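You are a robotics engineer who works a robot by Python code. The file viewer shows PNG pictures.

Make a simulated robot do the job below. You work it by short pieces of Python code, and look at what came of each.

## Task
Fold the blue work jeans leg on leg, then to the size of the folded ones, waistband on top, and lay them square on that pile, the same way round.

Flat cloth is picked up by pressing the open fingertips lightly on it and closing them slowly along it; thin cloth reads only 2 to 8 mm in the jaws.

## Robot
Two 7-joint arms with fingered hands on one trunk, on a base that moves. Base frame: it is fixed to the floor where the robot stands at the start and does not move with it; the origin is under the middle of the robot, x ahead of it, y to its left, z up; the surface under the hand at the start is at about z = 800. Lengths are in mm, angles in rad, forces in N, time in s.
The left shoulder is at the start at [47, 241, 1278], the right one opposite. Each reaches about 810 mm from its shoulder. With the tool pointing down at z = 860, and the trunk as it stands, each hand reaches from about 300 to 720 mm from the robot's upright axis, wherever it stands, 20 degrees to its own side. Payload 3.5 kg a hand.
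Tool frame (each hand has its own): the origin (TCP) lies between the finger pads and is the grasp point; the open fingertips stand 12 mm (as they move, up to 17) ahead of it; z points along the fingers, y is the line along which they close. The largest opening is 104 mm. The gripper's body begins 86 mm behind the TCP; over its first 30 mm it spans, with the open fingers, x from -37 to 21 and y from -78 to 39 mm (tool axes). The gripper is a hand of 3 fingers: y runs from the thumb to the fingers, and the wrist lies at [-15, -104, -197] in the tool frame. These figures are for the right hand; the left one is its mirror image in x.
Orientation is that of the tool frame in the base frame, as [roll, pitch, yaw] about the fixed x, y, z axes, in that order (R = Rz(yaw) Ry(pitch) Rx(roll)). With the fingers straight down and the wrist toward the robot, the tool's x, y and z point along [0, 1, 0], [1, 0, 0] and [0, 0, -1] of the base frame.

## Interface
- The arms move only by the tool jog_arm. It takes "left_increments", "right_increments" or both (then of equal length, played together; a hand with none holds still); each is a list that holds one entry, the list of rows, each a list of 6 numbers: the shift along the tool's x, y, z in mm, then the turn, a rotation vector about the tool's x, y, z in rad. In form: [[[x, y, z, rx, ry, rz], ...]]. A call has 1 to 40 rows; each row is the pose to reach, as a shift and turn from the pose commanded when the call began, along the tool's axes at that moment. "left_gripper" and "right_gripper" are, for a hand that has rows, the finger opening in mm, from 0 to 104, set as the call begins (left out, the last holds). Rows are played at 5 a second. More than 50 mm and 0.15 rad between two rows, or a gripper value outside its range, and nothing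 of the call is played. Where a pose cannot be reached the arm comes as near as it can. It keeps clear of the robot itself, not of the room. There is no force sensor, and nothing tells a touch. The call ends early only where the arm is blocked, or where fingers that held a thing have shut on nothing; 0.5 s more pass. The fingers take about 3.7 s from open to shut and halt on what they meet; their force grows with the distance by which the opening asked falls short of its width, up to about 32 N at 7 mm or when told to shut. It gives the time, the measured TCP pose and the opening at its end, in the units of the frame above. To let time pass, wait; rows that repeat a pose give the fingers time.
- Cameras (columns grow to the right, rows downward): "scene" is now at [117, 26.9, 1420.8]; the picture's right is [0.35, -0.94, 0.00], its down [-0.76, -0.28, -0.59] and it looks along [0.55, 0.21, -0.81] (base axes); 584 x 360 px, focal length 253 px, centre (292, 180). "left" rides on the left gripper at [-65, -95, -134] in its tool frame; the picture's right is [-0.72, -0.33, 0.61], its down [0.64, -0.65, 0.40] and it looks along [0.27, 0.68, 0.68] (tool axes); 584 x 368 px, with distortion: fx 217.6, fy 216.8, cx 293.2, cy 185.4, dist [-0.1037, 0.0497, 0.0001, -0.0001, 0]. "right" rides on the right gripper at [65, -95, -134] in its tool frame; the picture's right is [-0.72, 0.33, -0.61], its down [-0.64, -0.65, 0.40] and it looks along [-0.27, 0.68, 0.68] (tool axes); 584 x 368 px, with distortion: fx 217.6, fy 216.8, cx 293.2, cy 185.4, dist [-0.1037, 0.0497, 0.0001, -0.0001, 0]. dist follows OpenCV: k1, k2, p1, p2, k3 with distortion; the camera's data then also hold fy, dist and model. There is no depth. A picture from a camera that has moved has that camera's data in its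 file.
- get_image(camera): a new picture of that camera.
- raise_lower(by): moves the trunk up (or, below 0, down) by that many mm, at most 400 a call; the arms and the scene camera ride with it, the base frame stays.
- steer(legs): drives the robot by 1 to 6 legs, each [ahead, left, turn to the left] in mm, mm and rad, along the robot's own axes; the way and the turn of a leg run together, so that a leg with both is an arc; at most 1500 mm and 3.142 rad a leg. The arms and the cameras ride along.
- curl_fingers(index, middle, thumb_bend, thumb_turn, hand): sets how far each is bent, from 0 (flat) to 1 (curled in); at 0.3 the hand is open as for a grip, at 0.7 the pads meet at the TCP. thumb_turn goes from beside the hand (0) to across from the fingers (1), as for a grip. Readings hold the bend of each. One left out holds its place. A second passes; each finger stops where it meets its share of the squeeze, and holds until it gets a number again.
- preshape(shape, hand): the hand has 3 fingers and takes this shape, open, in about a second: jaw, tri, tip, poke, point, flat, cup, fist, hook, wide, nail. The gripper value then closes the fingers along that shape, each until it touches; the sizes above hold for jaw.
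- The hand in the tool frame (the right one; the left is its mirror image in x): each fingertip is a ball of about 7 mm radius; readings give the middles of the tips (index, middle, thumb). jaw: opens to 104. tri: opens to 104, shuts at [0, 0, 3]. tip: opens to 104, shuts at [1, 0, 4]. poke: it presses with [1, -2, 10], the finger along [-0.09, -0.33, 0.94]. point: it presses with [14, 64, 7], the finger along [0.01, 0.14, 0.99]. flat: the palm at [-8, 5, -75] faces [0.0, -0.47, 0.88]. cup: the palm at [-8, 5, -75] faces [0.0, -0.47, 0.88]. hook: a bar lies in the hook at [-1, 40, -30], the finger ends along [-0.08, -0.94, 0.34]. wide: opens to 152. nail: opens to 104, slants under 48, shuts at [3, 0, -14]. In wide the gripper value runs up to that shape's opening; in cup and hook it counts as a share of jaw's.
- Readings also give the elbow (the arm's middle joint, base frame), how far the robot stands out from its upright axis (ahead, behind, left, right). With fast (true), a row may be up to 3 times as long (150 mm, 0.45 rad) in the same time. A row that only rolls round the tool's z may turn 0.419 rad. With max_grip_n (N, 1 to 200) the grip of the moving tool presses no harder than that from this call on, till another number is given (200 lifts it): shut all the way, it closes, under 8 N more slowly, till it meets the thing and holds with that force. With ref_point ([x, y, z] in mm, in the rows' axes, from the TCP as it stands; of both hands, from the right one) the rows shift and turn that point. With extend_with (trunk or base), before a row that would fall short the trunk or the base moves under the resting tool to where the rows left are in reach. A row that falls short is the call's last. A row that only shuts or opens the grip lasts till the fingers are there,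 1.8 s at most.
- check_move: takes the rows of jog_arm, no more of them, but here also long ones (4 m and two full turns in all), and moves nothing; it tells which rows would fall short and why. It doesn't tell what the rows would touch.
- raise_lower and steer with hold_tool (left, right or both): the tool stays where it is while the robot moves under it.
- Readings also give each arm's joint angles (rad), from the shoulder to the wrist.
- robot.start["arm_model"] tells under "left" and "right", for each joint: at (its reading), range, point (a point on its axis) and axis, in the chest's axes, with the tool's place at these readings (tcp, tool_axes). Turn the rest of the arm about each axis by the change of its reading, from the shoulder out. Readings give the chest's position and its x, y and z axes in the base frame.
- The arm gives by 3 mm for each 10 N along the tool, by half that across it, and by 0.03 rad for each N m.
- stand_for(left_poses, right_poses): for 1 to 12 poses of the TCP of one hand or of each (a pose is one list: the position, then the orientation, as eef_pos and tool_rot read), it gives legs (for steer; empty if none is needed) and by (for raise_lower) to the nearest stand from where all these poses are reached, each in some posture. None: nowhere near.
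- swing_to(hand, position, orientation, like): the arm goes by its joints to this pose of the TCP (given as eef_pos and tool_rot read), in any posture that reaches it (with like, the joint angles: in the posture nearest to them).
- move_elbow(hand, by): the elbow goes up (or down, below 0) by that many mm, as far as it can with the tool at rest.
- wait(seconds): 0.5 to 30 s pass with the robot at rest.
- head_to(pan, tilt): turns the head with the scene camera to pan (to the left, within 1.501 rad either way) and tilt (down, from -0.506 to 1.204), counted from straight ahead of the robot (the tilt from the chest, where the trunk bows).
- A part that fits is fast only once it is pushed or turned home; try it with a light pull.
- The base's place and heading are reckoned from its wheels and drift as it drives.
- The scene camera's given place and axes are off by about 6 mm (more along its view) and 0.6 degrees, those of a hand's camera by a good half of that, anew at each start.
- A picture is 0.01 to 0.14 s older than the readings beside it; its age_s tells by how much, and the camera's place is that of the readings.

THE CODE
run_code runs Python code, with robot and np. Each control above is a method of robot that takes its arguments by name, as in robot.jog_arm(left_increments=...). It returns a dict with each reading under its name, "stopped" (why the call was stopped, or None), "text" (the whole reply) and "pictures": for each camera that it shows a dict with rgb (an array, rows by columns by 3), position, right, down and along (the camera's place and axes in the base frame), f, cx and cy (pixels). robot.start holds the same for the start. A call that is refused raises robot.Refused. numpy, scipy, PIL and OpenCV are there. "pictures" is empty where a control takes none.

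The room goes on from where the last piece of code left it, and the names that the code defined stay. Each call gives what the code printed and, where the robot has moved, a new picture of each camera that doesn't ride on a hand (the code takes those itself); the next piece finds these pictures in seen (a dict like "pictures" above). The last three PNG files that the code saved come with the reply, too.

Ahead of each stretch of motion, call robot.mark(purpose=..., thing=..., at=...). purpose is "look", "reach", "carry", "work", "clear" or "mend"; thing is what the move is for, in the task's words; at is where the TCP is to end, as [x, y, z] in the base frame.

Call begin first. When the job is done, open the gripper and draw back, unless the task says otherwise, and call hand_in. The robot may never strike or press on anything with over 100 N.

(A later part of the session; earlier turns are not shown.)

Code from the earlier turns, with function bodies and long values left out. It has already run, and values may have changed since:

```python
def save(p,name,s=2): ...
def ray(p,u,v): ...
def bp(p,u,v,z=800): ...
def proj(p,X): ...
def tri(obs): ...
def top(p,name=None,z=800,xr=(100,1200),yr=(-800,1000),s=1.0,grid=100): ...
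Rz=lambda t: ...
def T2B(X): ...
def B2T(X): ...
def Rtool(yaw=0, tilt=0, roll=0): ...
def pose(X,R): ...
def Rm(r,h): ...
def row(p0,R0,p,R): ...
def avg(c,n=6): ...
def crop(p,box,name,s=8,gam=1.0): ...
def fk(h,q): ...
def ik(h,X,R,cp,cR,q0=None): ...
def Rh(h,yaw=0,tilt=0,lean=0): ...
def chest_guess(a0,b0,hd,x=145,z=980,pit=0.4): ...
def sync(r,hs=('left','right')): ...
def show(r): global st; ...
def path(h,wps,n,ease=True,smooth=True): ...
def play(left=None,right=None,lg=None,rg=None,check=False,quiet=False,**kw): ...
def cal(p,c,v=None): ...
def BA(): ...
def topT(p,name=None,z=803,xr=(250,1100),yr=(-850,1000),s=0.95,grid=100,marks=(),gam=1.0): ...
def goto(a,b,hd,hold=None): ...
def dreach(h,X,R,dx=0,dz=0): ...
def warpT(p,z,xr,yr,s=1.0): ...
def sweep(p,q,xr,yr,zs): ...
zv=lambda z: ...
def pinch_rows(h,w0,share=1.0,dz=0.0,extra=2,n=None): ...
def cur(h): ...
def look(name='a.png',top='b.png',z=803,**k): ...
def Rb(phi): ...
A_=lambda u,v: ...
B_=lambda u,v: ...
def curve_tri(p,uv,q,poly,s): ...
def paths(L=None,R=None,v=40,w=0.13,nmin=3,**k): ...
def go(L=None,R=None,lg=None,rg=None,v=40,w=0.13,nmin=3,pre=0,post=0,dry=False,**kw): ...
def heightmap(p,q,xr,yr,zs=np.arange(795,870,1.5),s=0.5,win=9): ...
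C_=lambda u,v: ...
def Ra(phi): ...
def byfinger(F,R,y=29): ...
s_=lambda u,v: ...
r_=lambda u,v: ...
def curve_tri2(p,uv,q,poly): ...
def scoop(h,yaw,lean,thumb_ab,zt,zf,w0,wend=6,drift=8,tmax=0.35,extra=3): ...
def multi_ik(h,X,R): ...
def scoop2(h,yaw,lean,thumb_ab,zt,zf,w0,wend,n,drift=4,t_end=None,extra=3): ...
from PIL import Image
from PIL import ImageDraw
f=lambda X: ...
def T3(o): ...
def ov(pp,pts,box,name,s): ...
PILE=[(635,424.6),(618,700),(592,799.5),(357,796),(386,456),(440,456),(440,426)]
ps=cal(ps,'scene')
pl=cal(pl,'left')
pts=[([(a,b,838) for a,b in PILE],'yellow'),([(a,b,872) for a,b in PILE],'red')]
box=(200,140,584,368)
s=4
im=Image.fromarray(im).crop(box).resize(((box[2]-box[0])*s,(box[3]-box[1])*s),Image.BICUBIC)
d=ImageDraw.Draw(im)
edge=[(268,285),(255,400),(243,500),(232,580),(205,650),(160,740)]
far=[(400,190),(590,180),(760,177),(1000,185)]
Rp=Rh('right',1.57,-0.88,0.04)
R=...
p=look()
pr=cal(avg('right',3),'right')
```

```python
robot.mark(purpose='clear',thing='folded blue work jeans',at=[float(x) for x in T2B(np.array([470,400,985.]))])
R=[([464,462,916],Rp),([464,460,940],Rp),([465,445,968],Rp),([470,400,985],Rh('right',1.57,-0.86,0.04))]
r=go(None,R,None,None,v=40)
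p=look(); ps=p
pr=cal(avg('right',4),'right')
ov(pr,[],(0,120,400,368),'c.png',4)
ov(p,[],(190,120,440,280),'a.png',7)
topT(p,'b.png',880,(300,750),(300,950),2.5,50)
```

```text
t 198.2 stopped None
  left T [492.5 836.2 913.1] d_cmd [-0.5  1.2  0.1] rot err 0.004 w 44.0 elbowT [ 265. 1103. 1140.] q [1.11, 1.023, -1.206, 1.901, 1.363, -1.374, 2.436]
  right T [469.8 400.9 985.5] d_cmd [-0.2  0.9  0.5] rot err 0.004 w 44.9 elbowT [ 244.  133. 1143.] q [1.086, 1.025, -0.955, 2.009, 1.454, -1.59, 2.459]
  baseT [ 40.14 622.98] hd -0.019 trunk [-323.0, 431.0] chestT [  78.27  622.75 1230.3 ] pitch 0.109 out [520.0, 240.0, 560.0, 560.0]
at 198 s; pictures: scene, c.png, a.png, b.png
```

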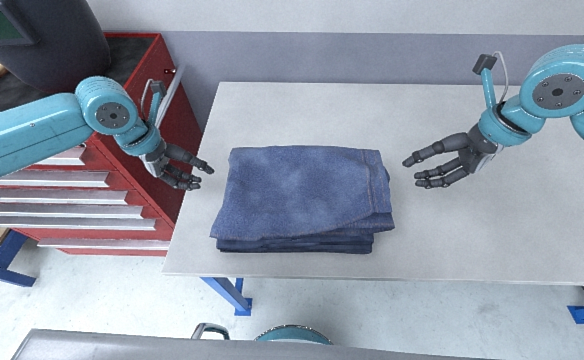

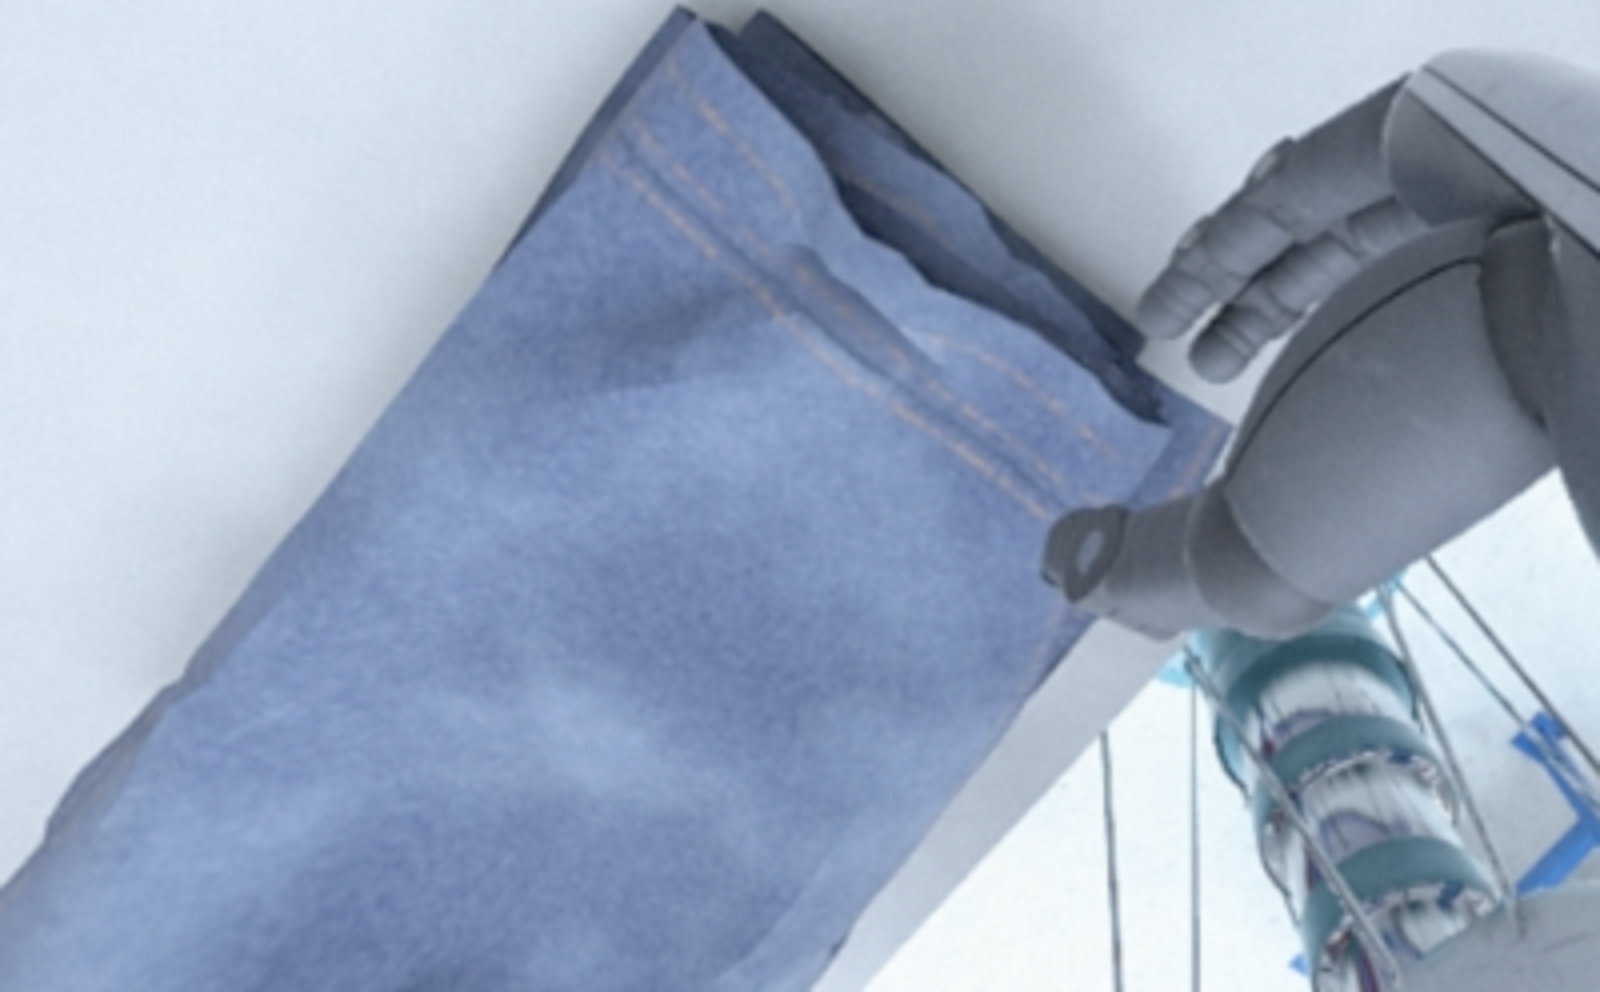

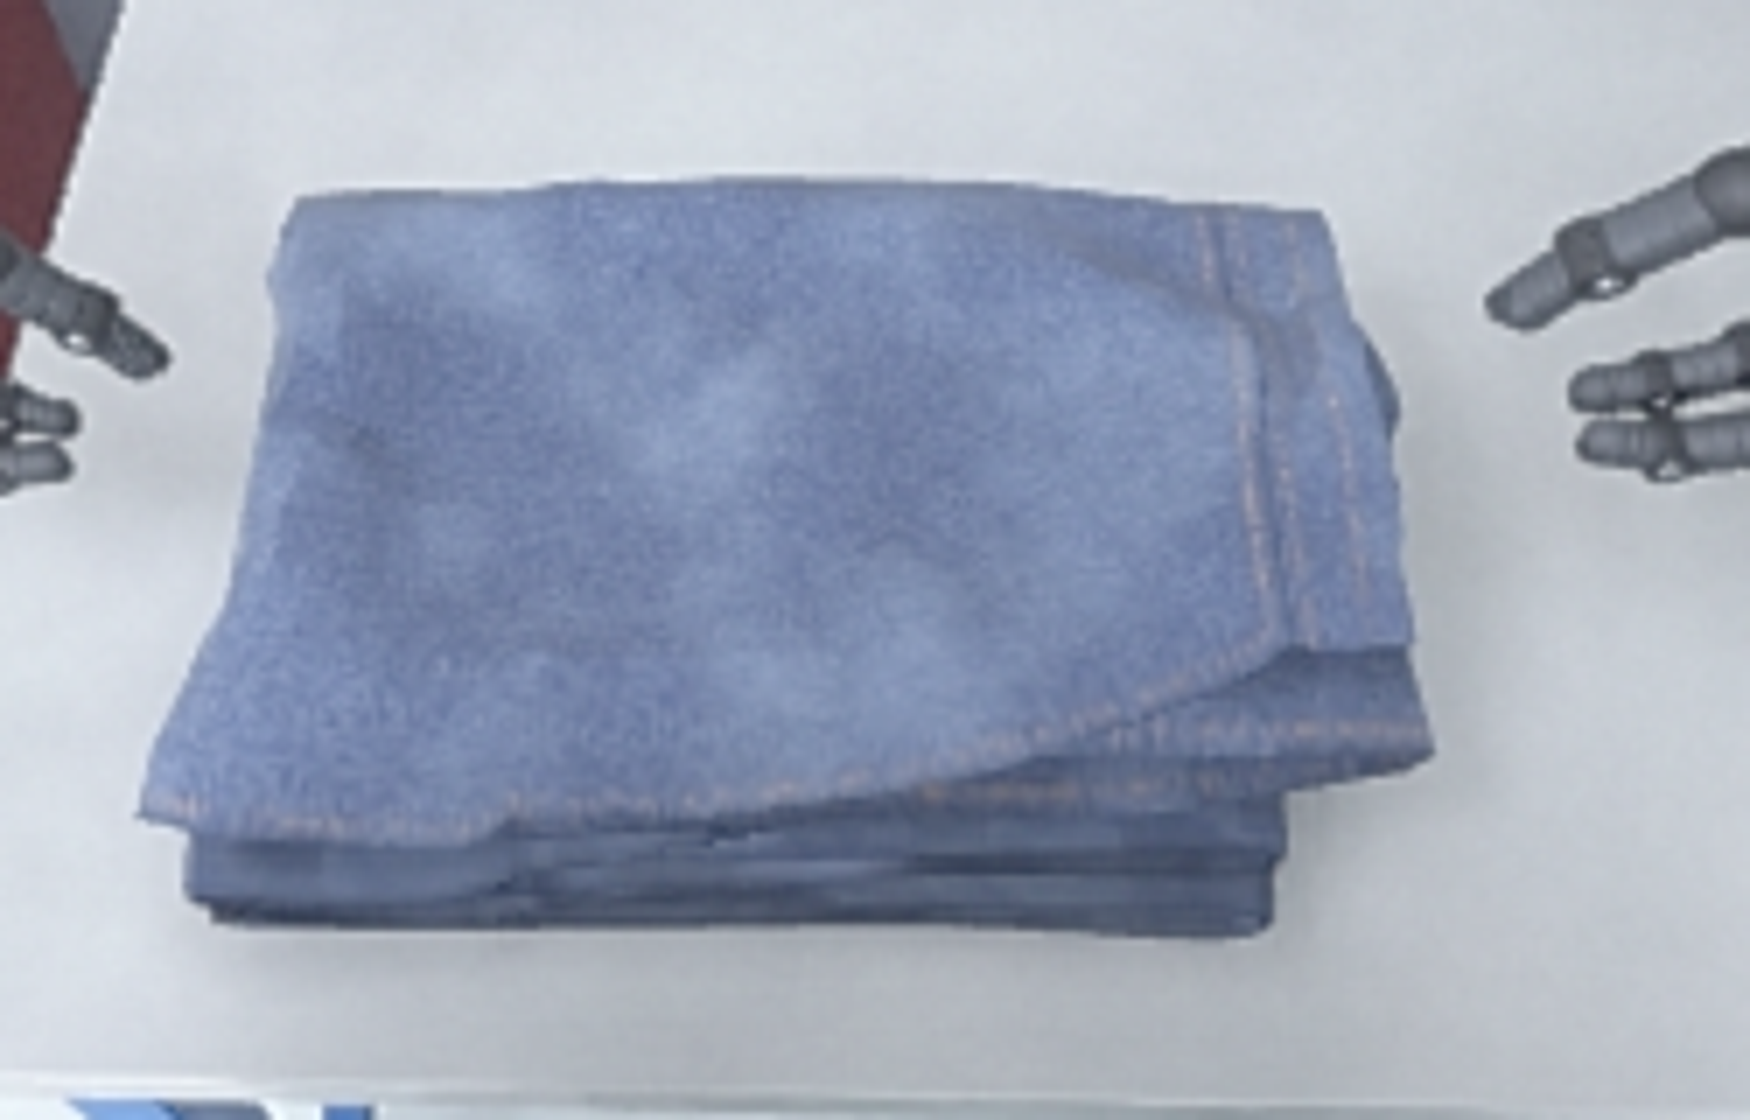

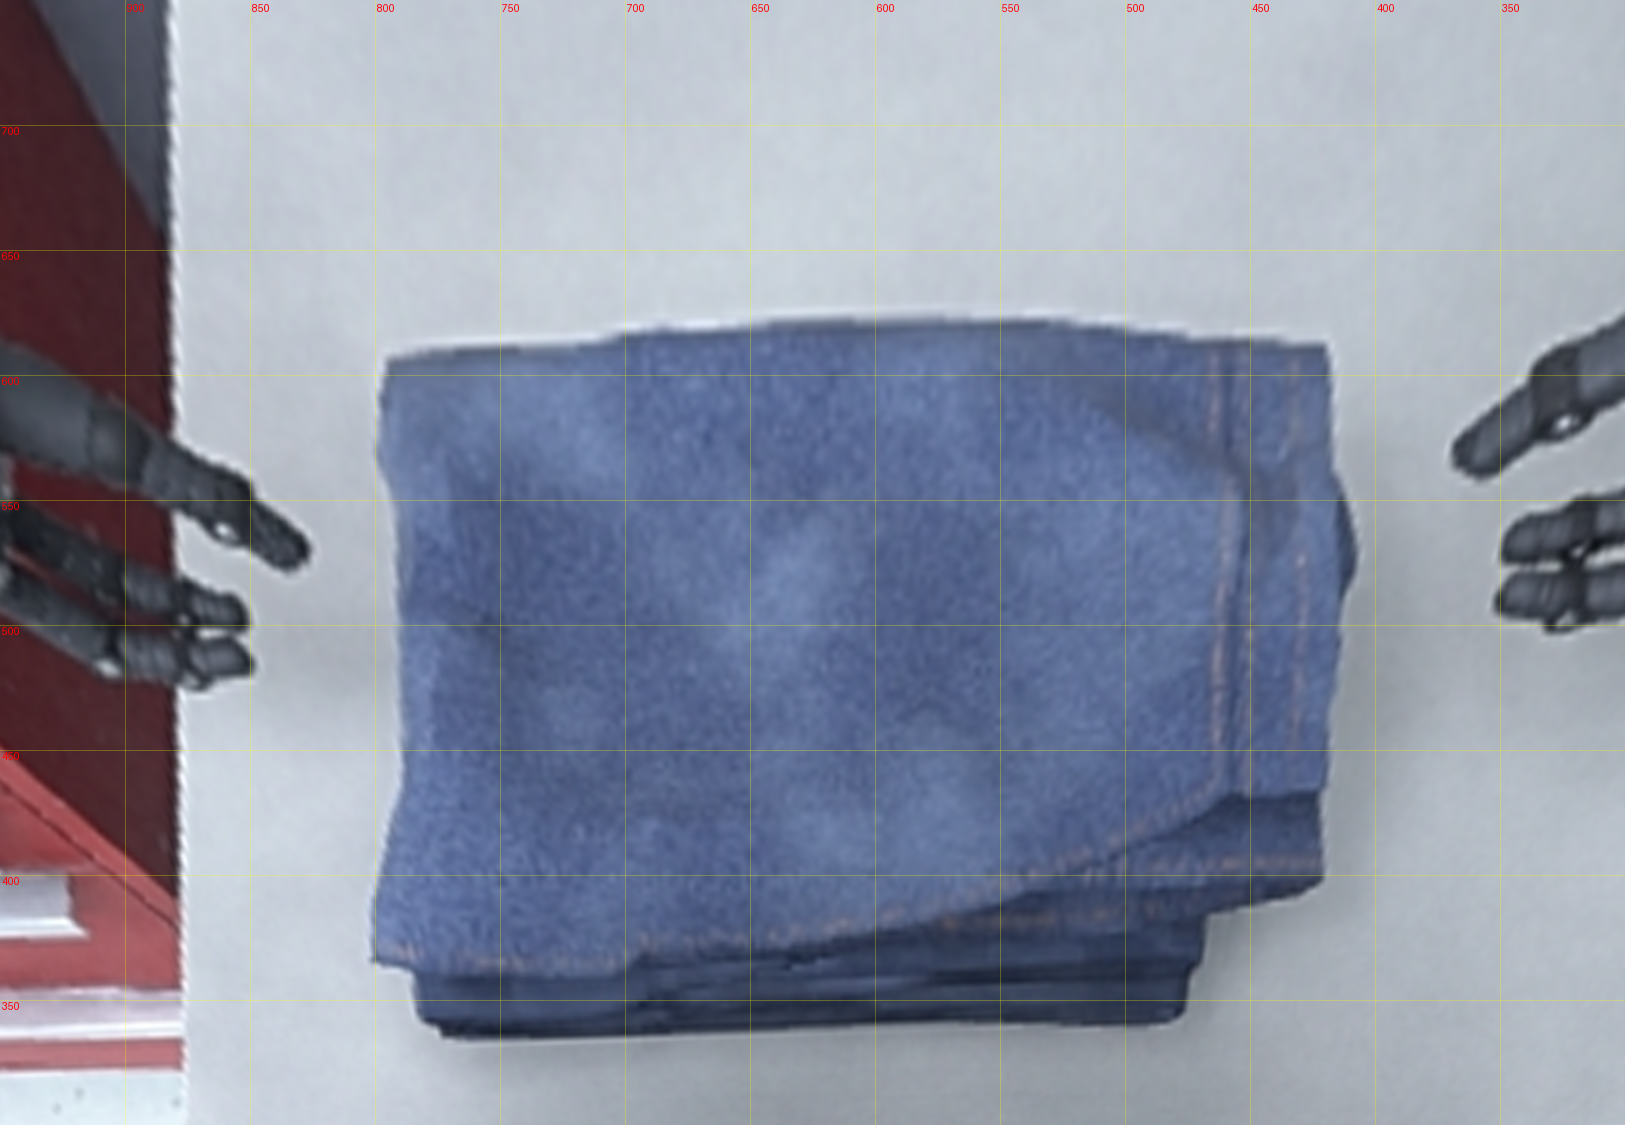

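```python
print('wb near corner',T3([(ps,190+1413/7,120+642/7),(pr,1172/4,120+428/4)]))
robot.mark(purpose='clear',thing='folded blue work jeans',at=[float(x) for x in T2B(np.array([410,860,1020.]))])
L=[([470,845,965],Rh('left',1.5,-0.84,0.04)),([410,860,1020],Rh('left',1.3,-0.84,0.04))]
R=[([450,385,1000],Rh('right',1.5,-0.85,0.04)),([410,365,1020],Rh('right',1.3,-0.84,0.04))]
r=go(L,R,104,104,v=14)
p=look(); ps=p
ov(p,[([(a,b,872) for a,b in PILE],'red')],(170,110,460,290),'c.png',6)
topT(p,'b.png',880,(300,750),(300,950),2.5,50)
```

```text
wb near corner (array([429.6, 422.8, 888.9]), [[0.7, 0.4], [-1.2, 0.3]])
t 201.2 stopped None
  left T [ 410.1  861.2 1020.1] d_cmd [0.1 1.2 0.1] rot err 0.007 w 104.1 elbowT [ 216. 1142. 1192.] q [1.227, 1.274, -1.054, 2.204, 1.646, -1.569, 2.255]
  right T [ 409.5  365.5 1020.4] d_cmd [-0.5  0.5  0.4] rot err 0.007 w 97.9 elbowT [ 201.  104. 1174.] q [1.086, 1.218, -0.88, 2.142, 1.625, -1.646, 2.176]
  baseT [ 40.12 622.88] hd -0.019 trunk [-323.0, 431.0] chestT [  78.35  622.63 1230.3 ] pitch 0.109 out [460.0, 240.0, 590.0, 590.0]
at 201 s; pictures: scene, a.png, c.png, b.png
```

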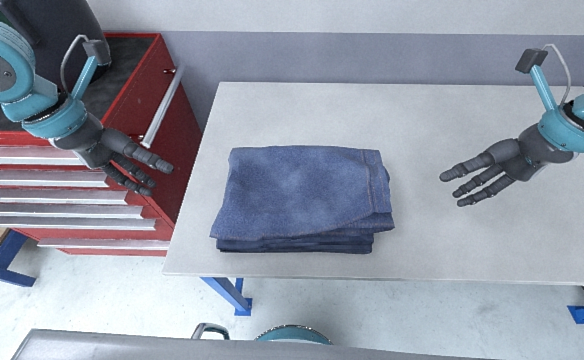

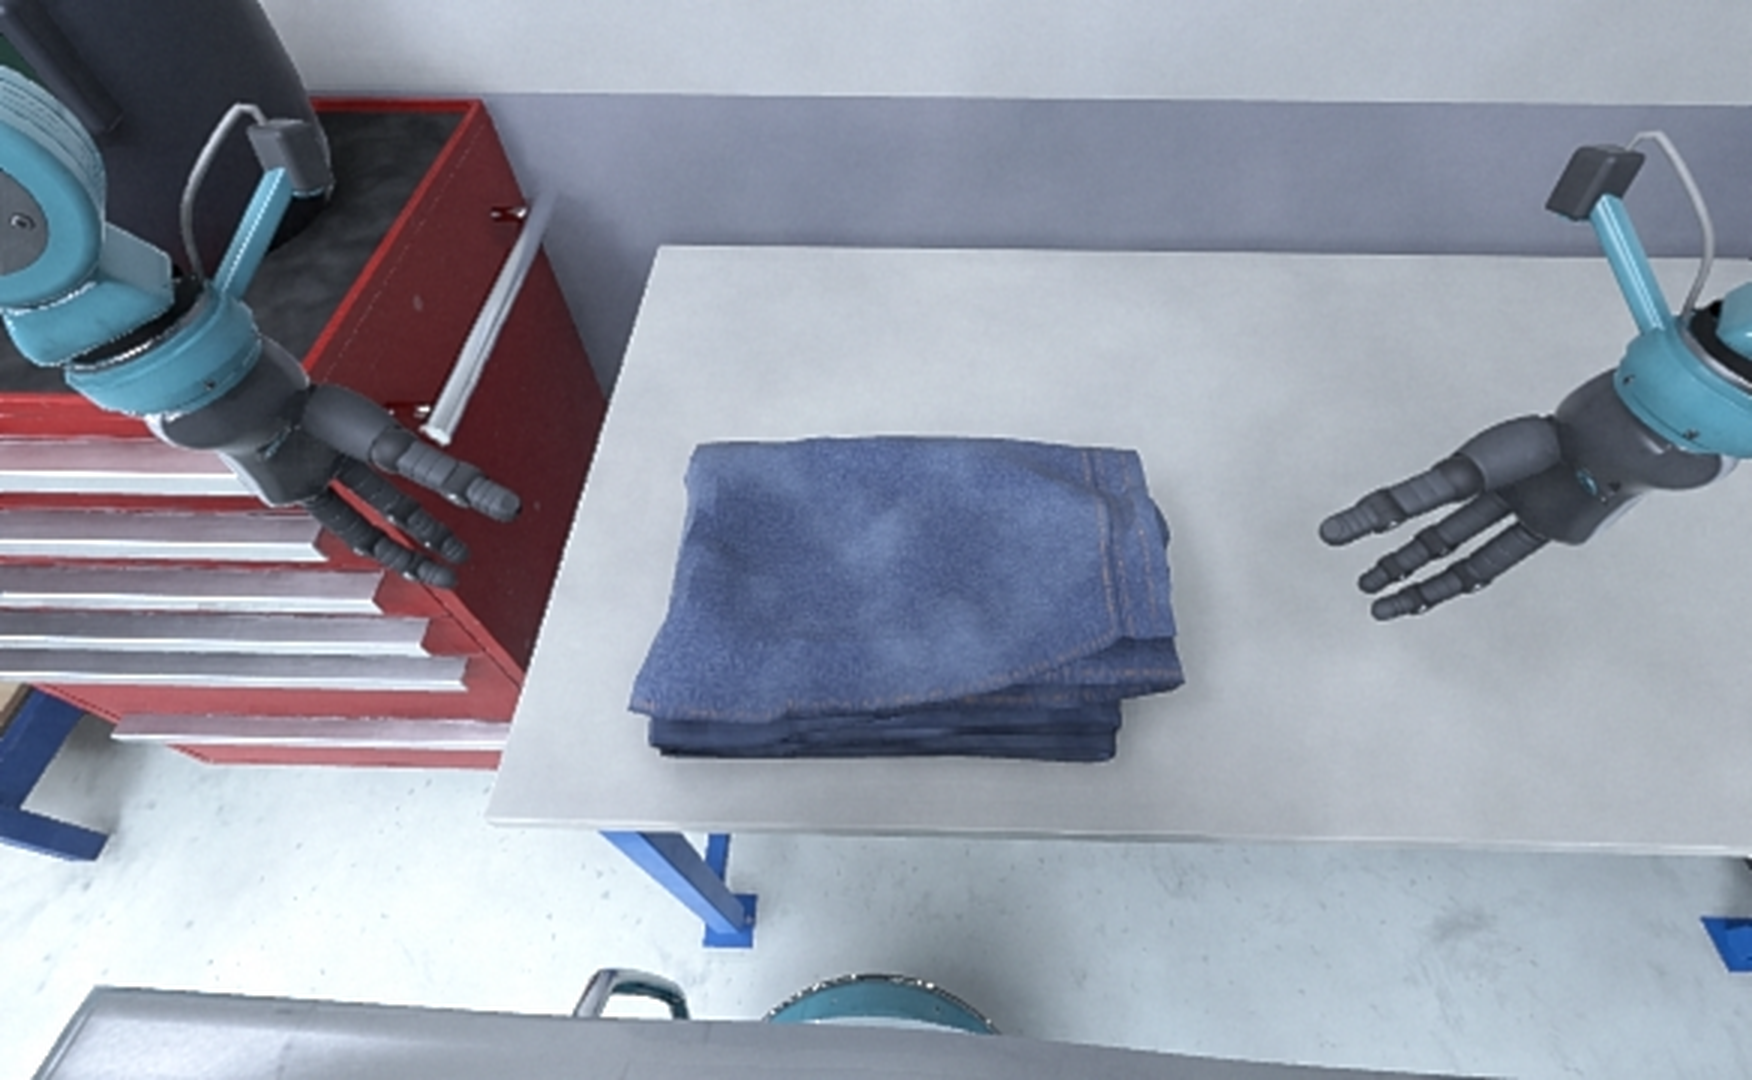

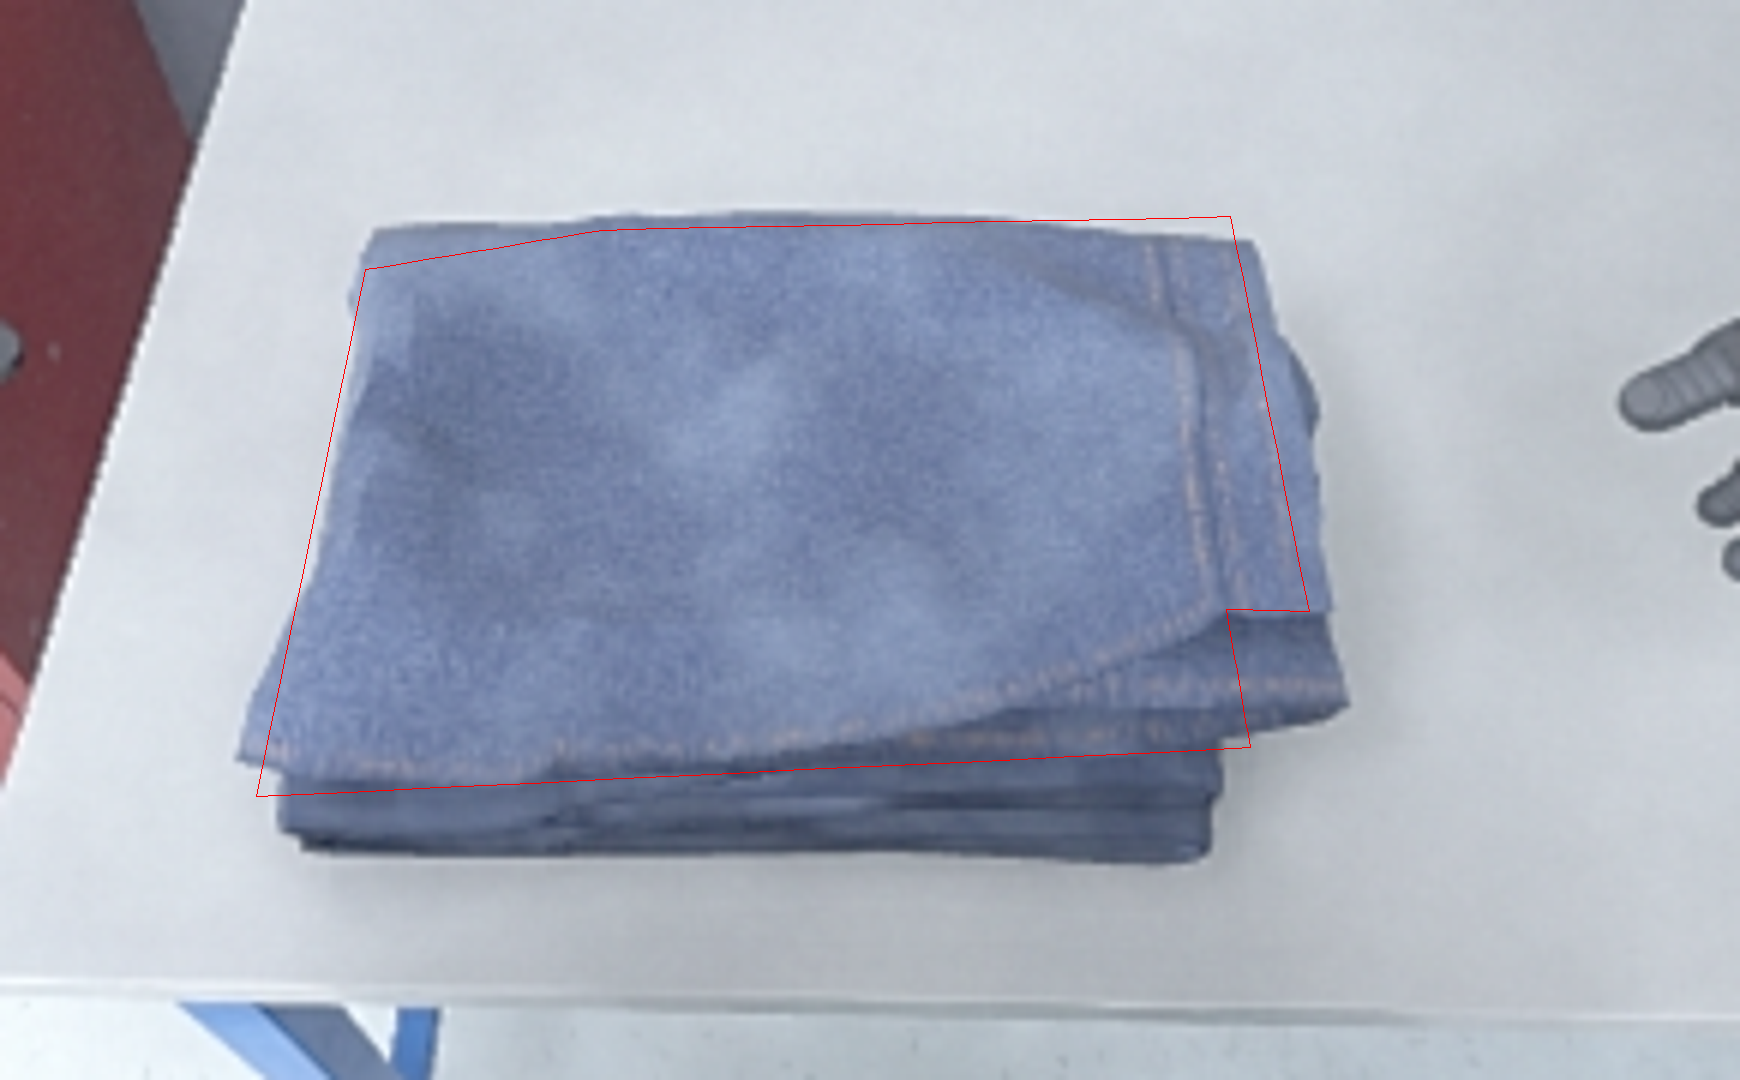

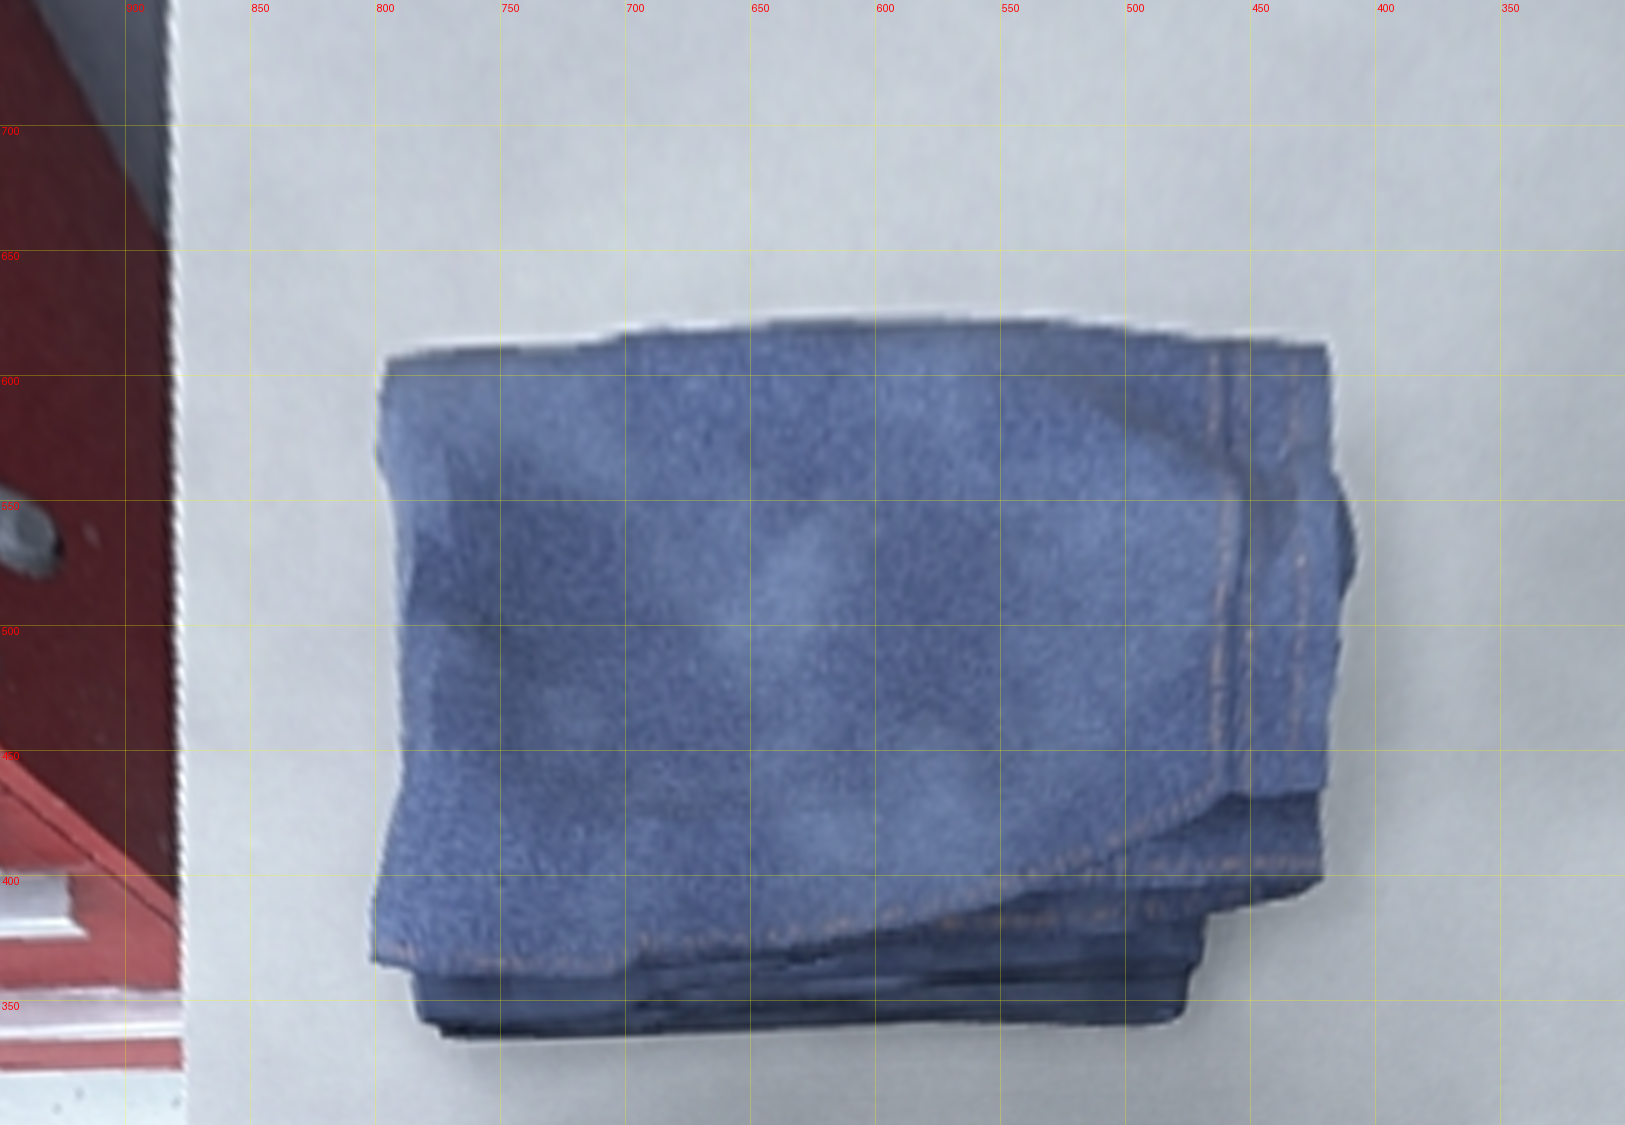

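Request:
hand_in()

```text
Handed in.
```

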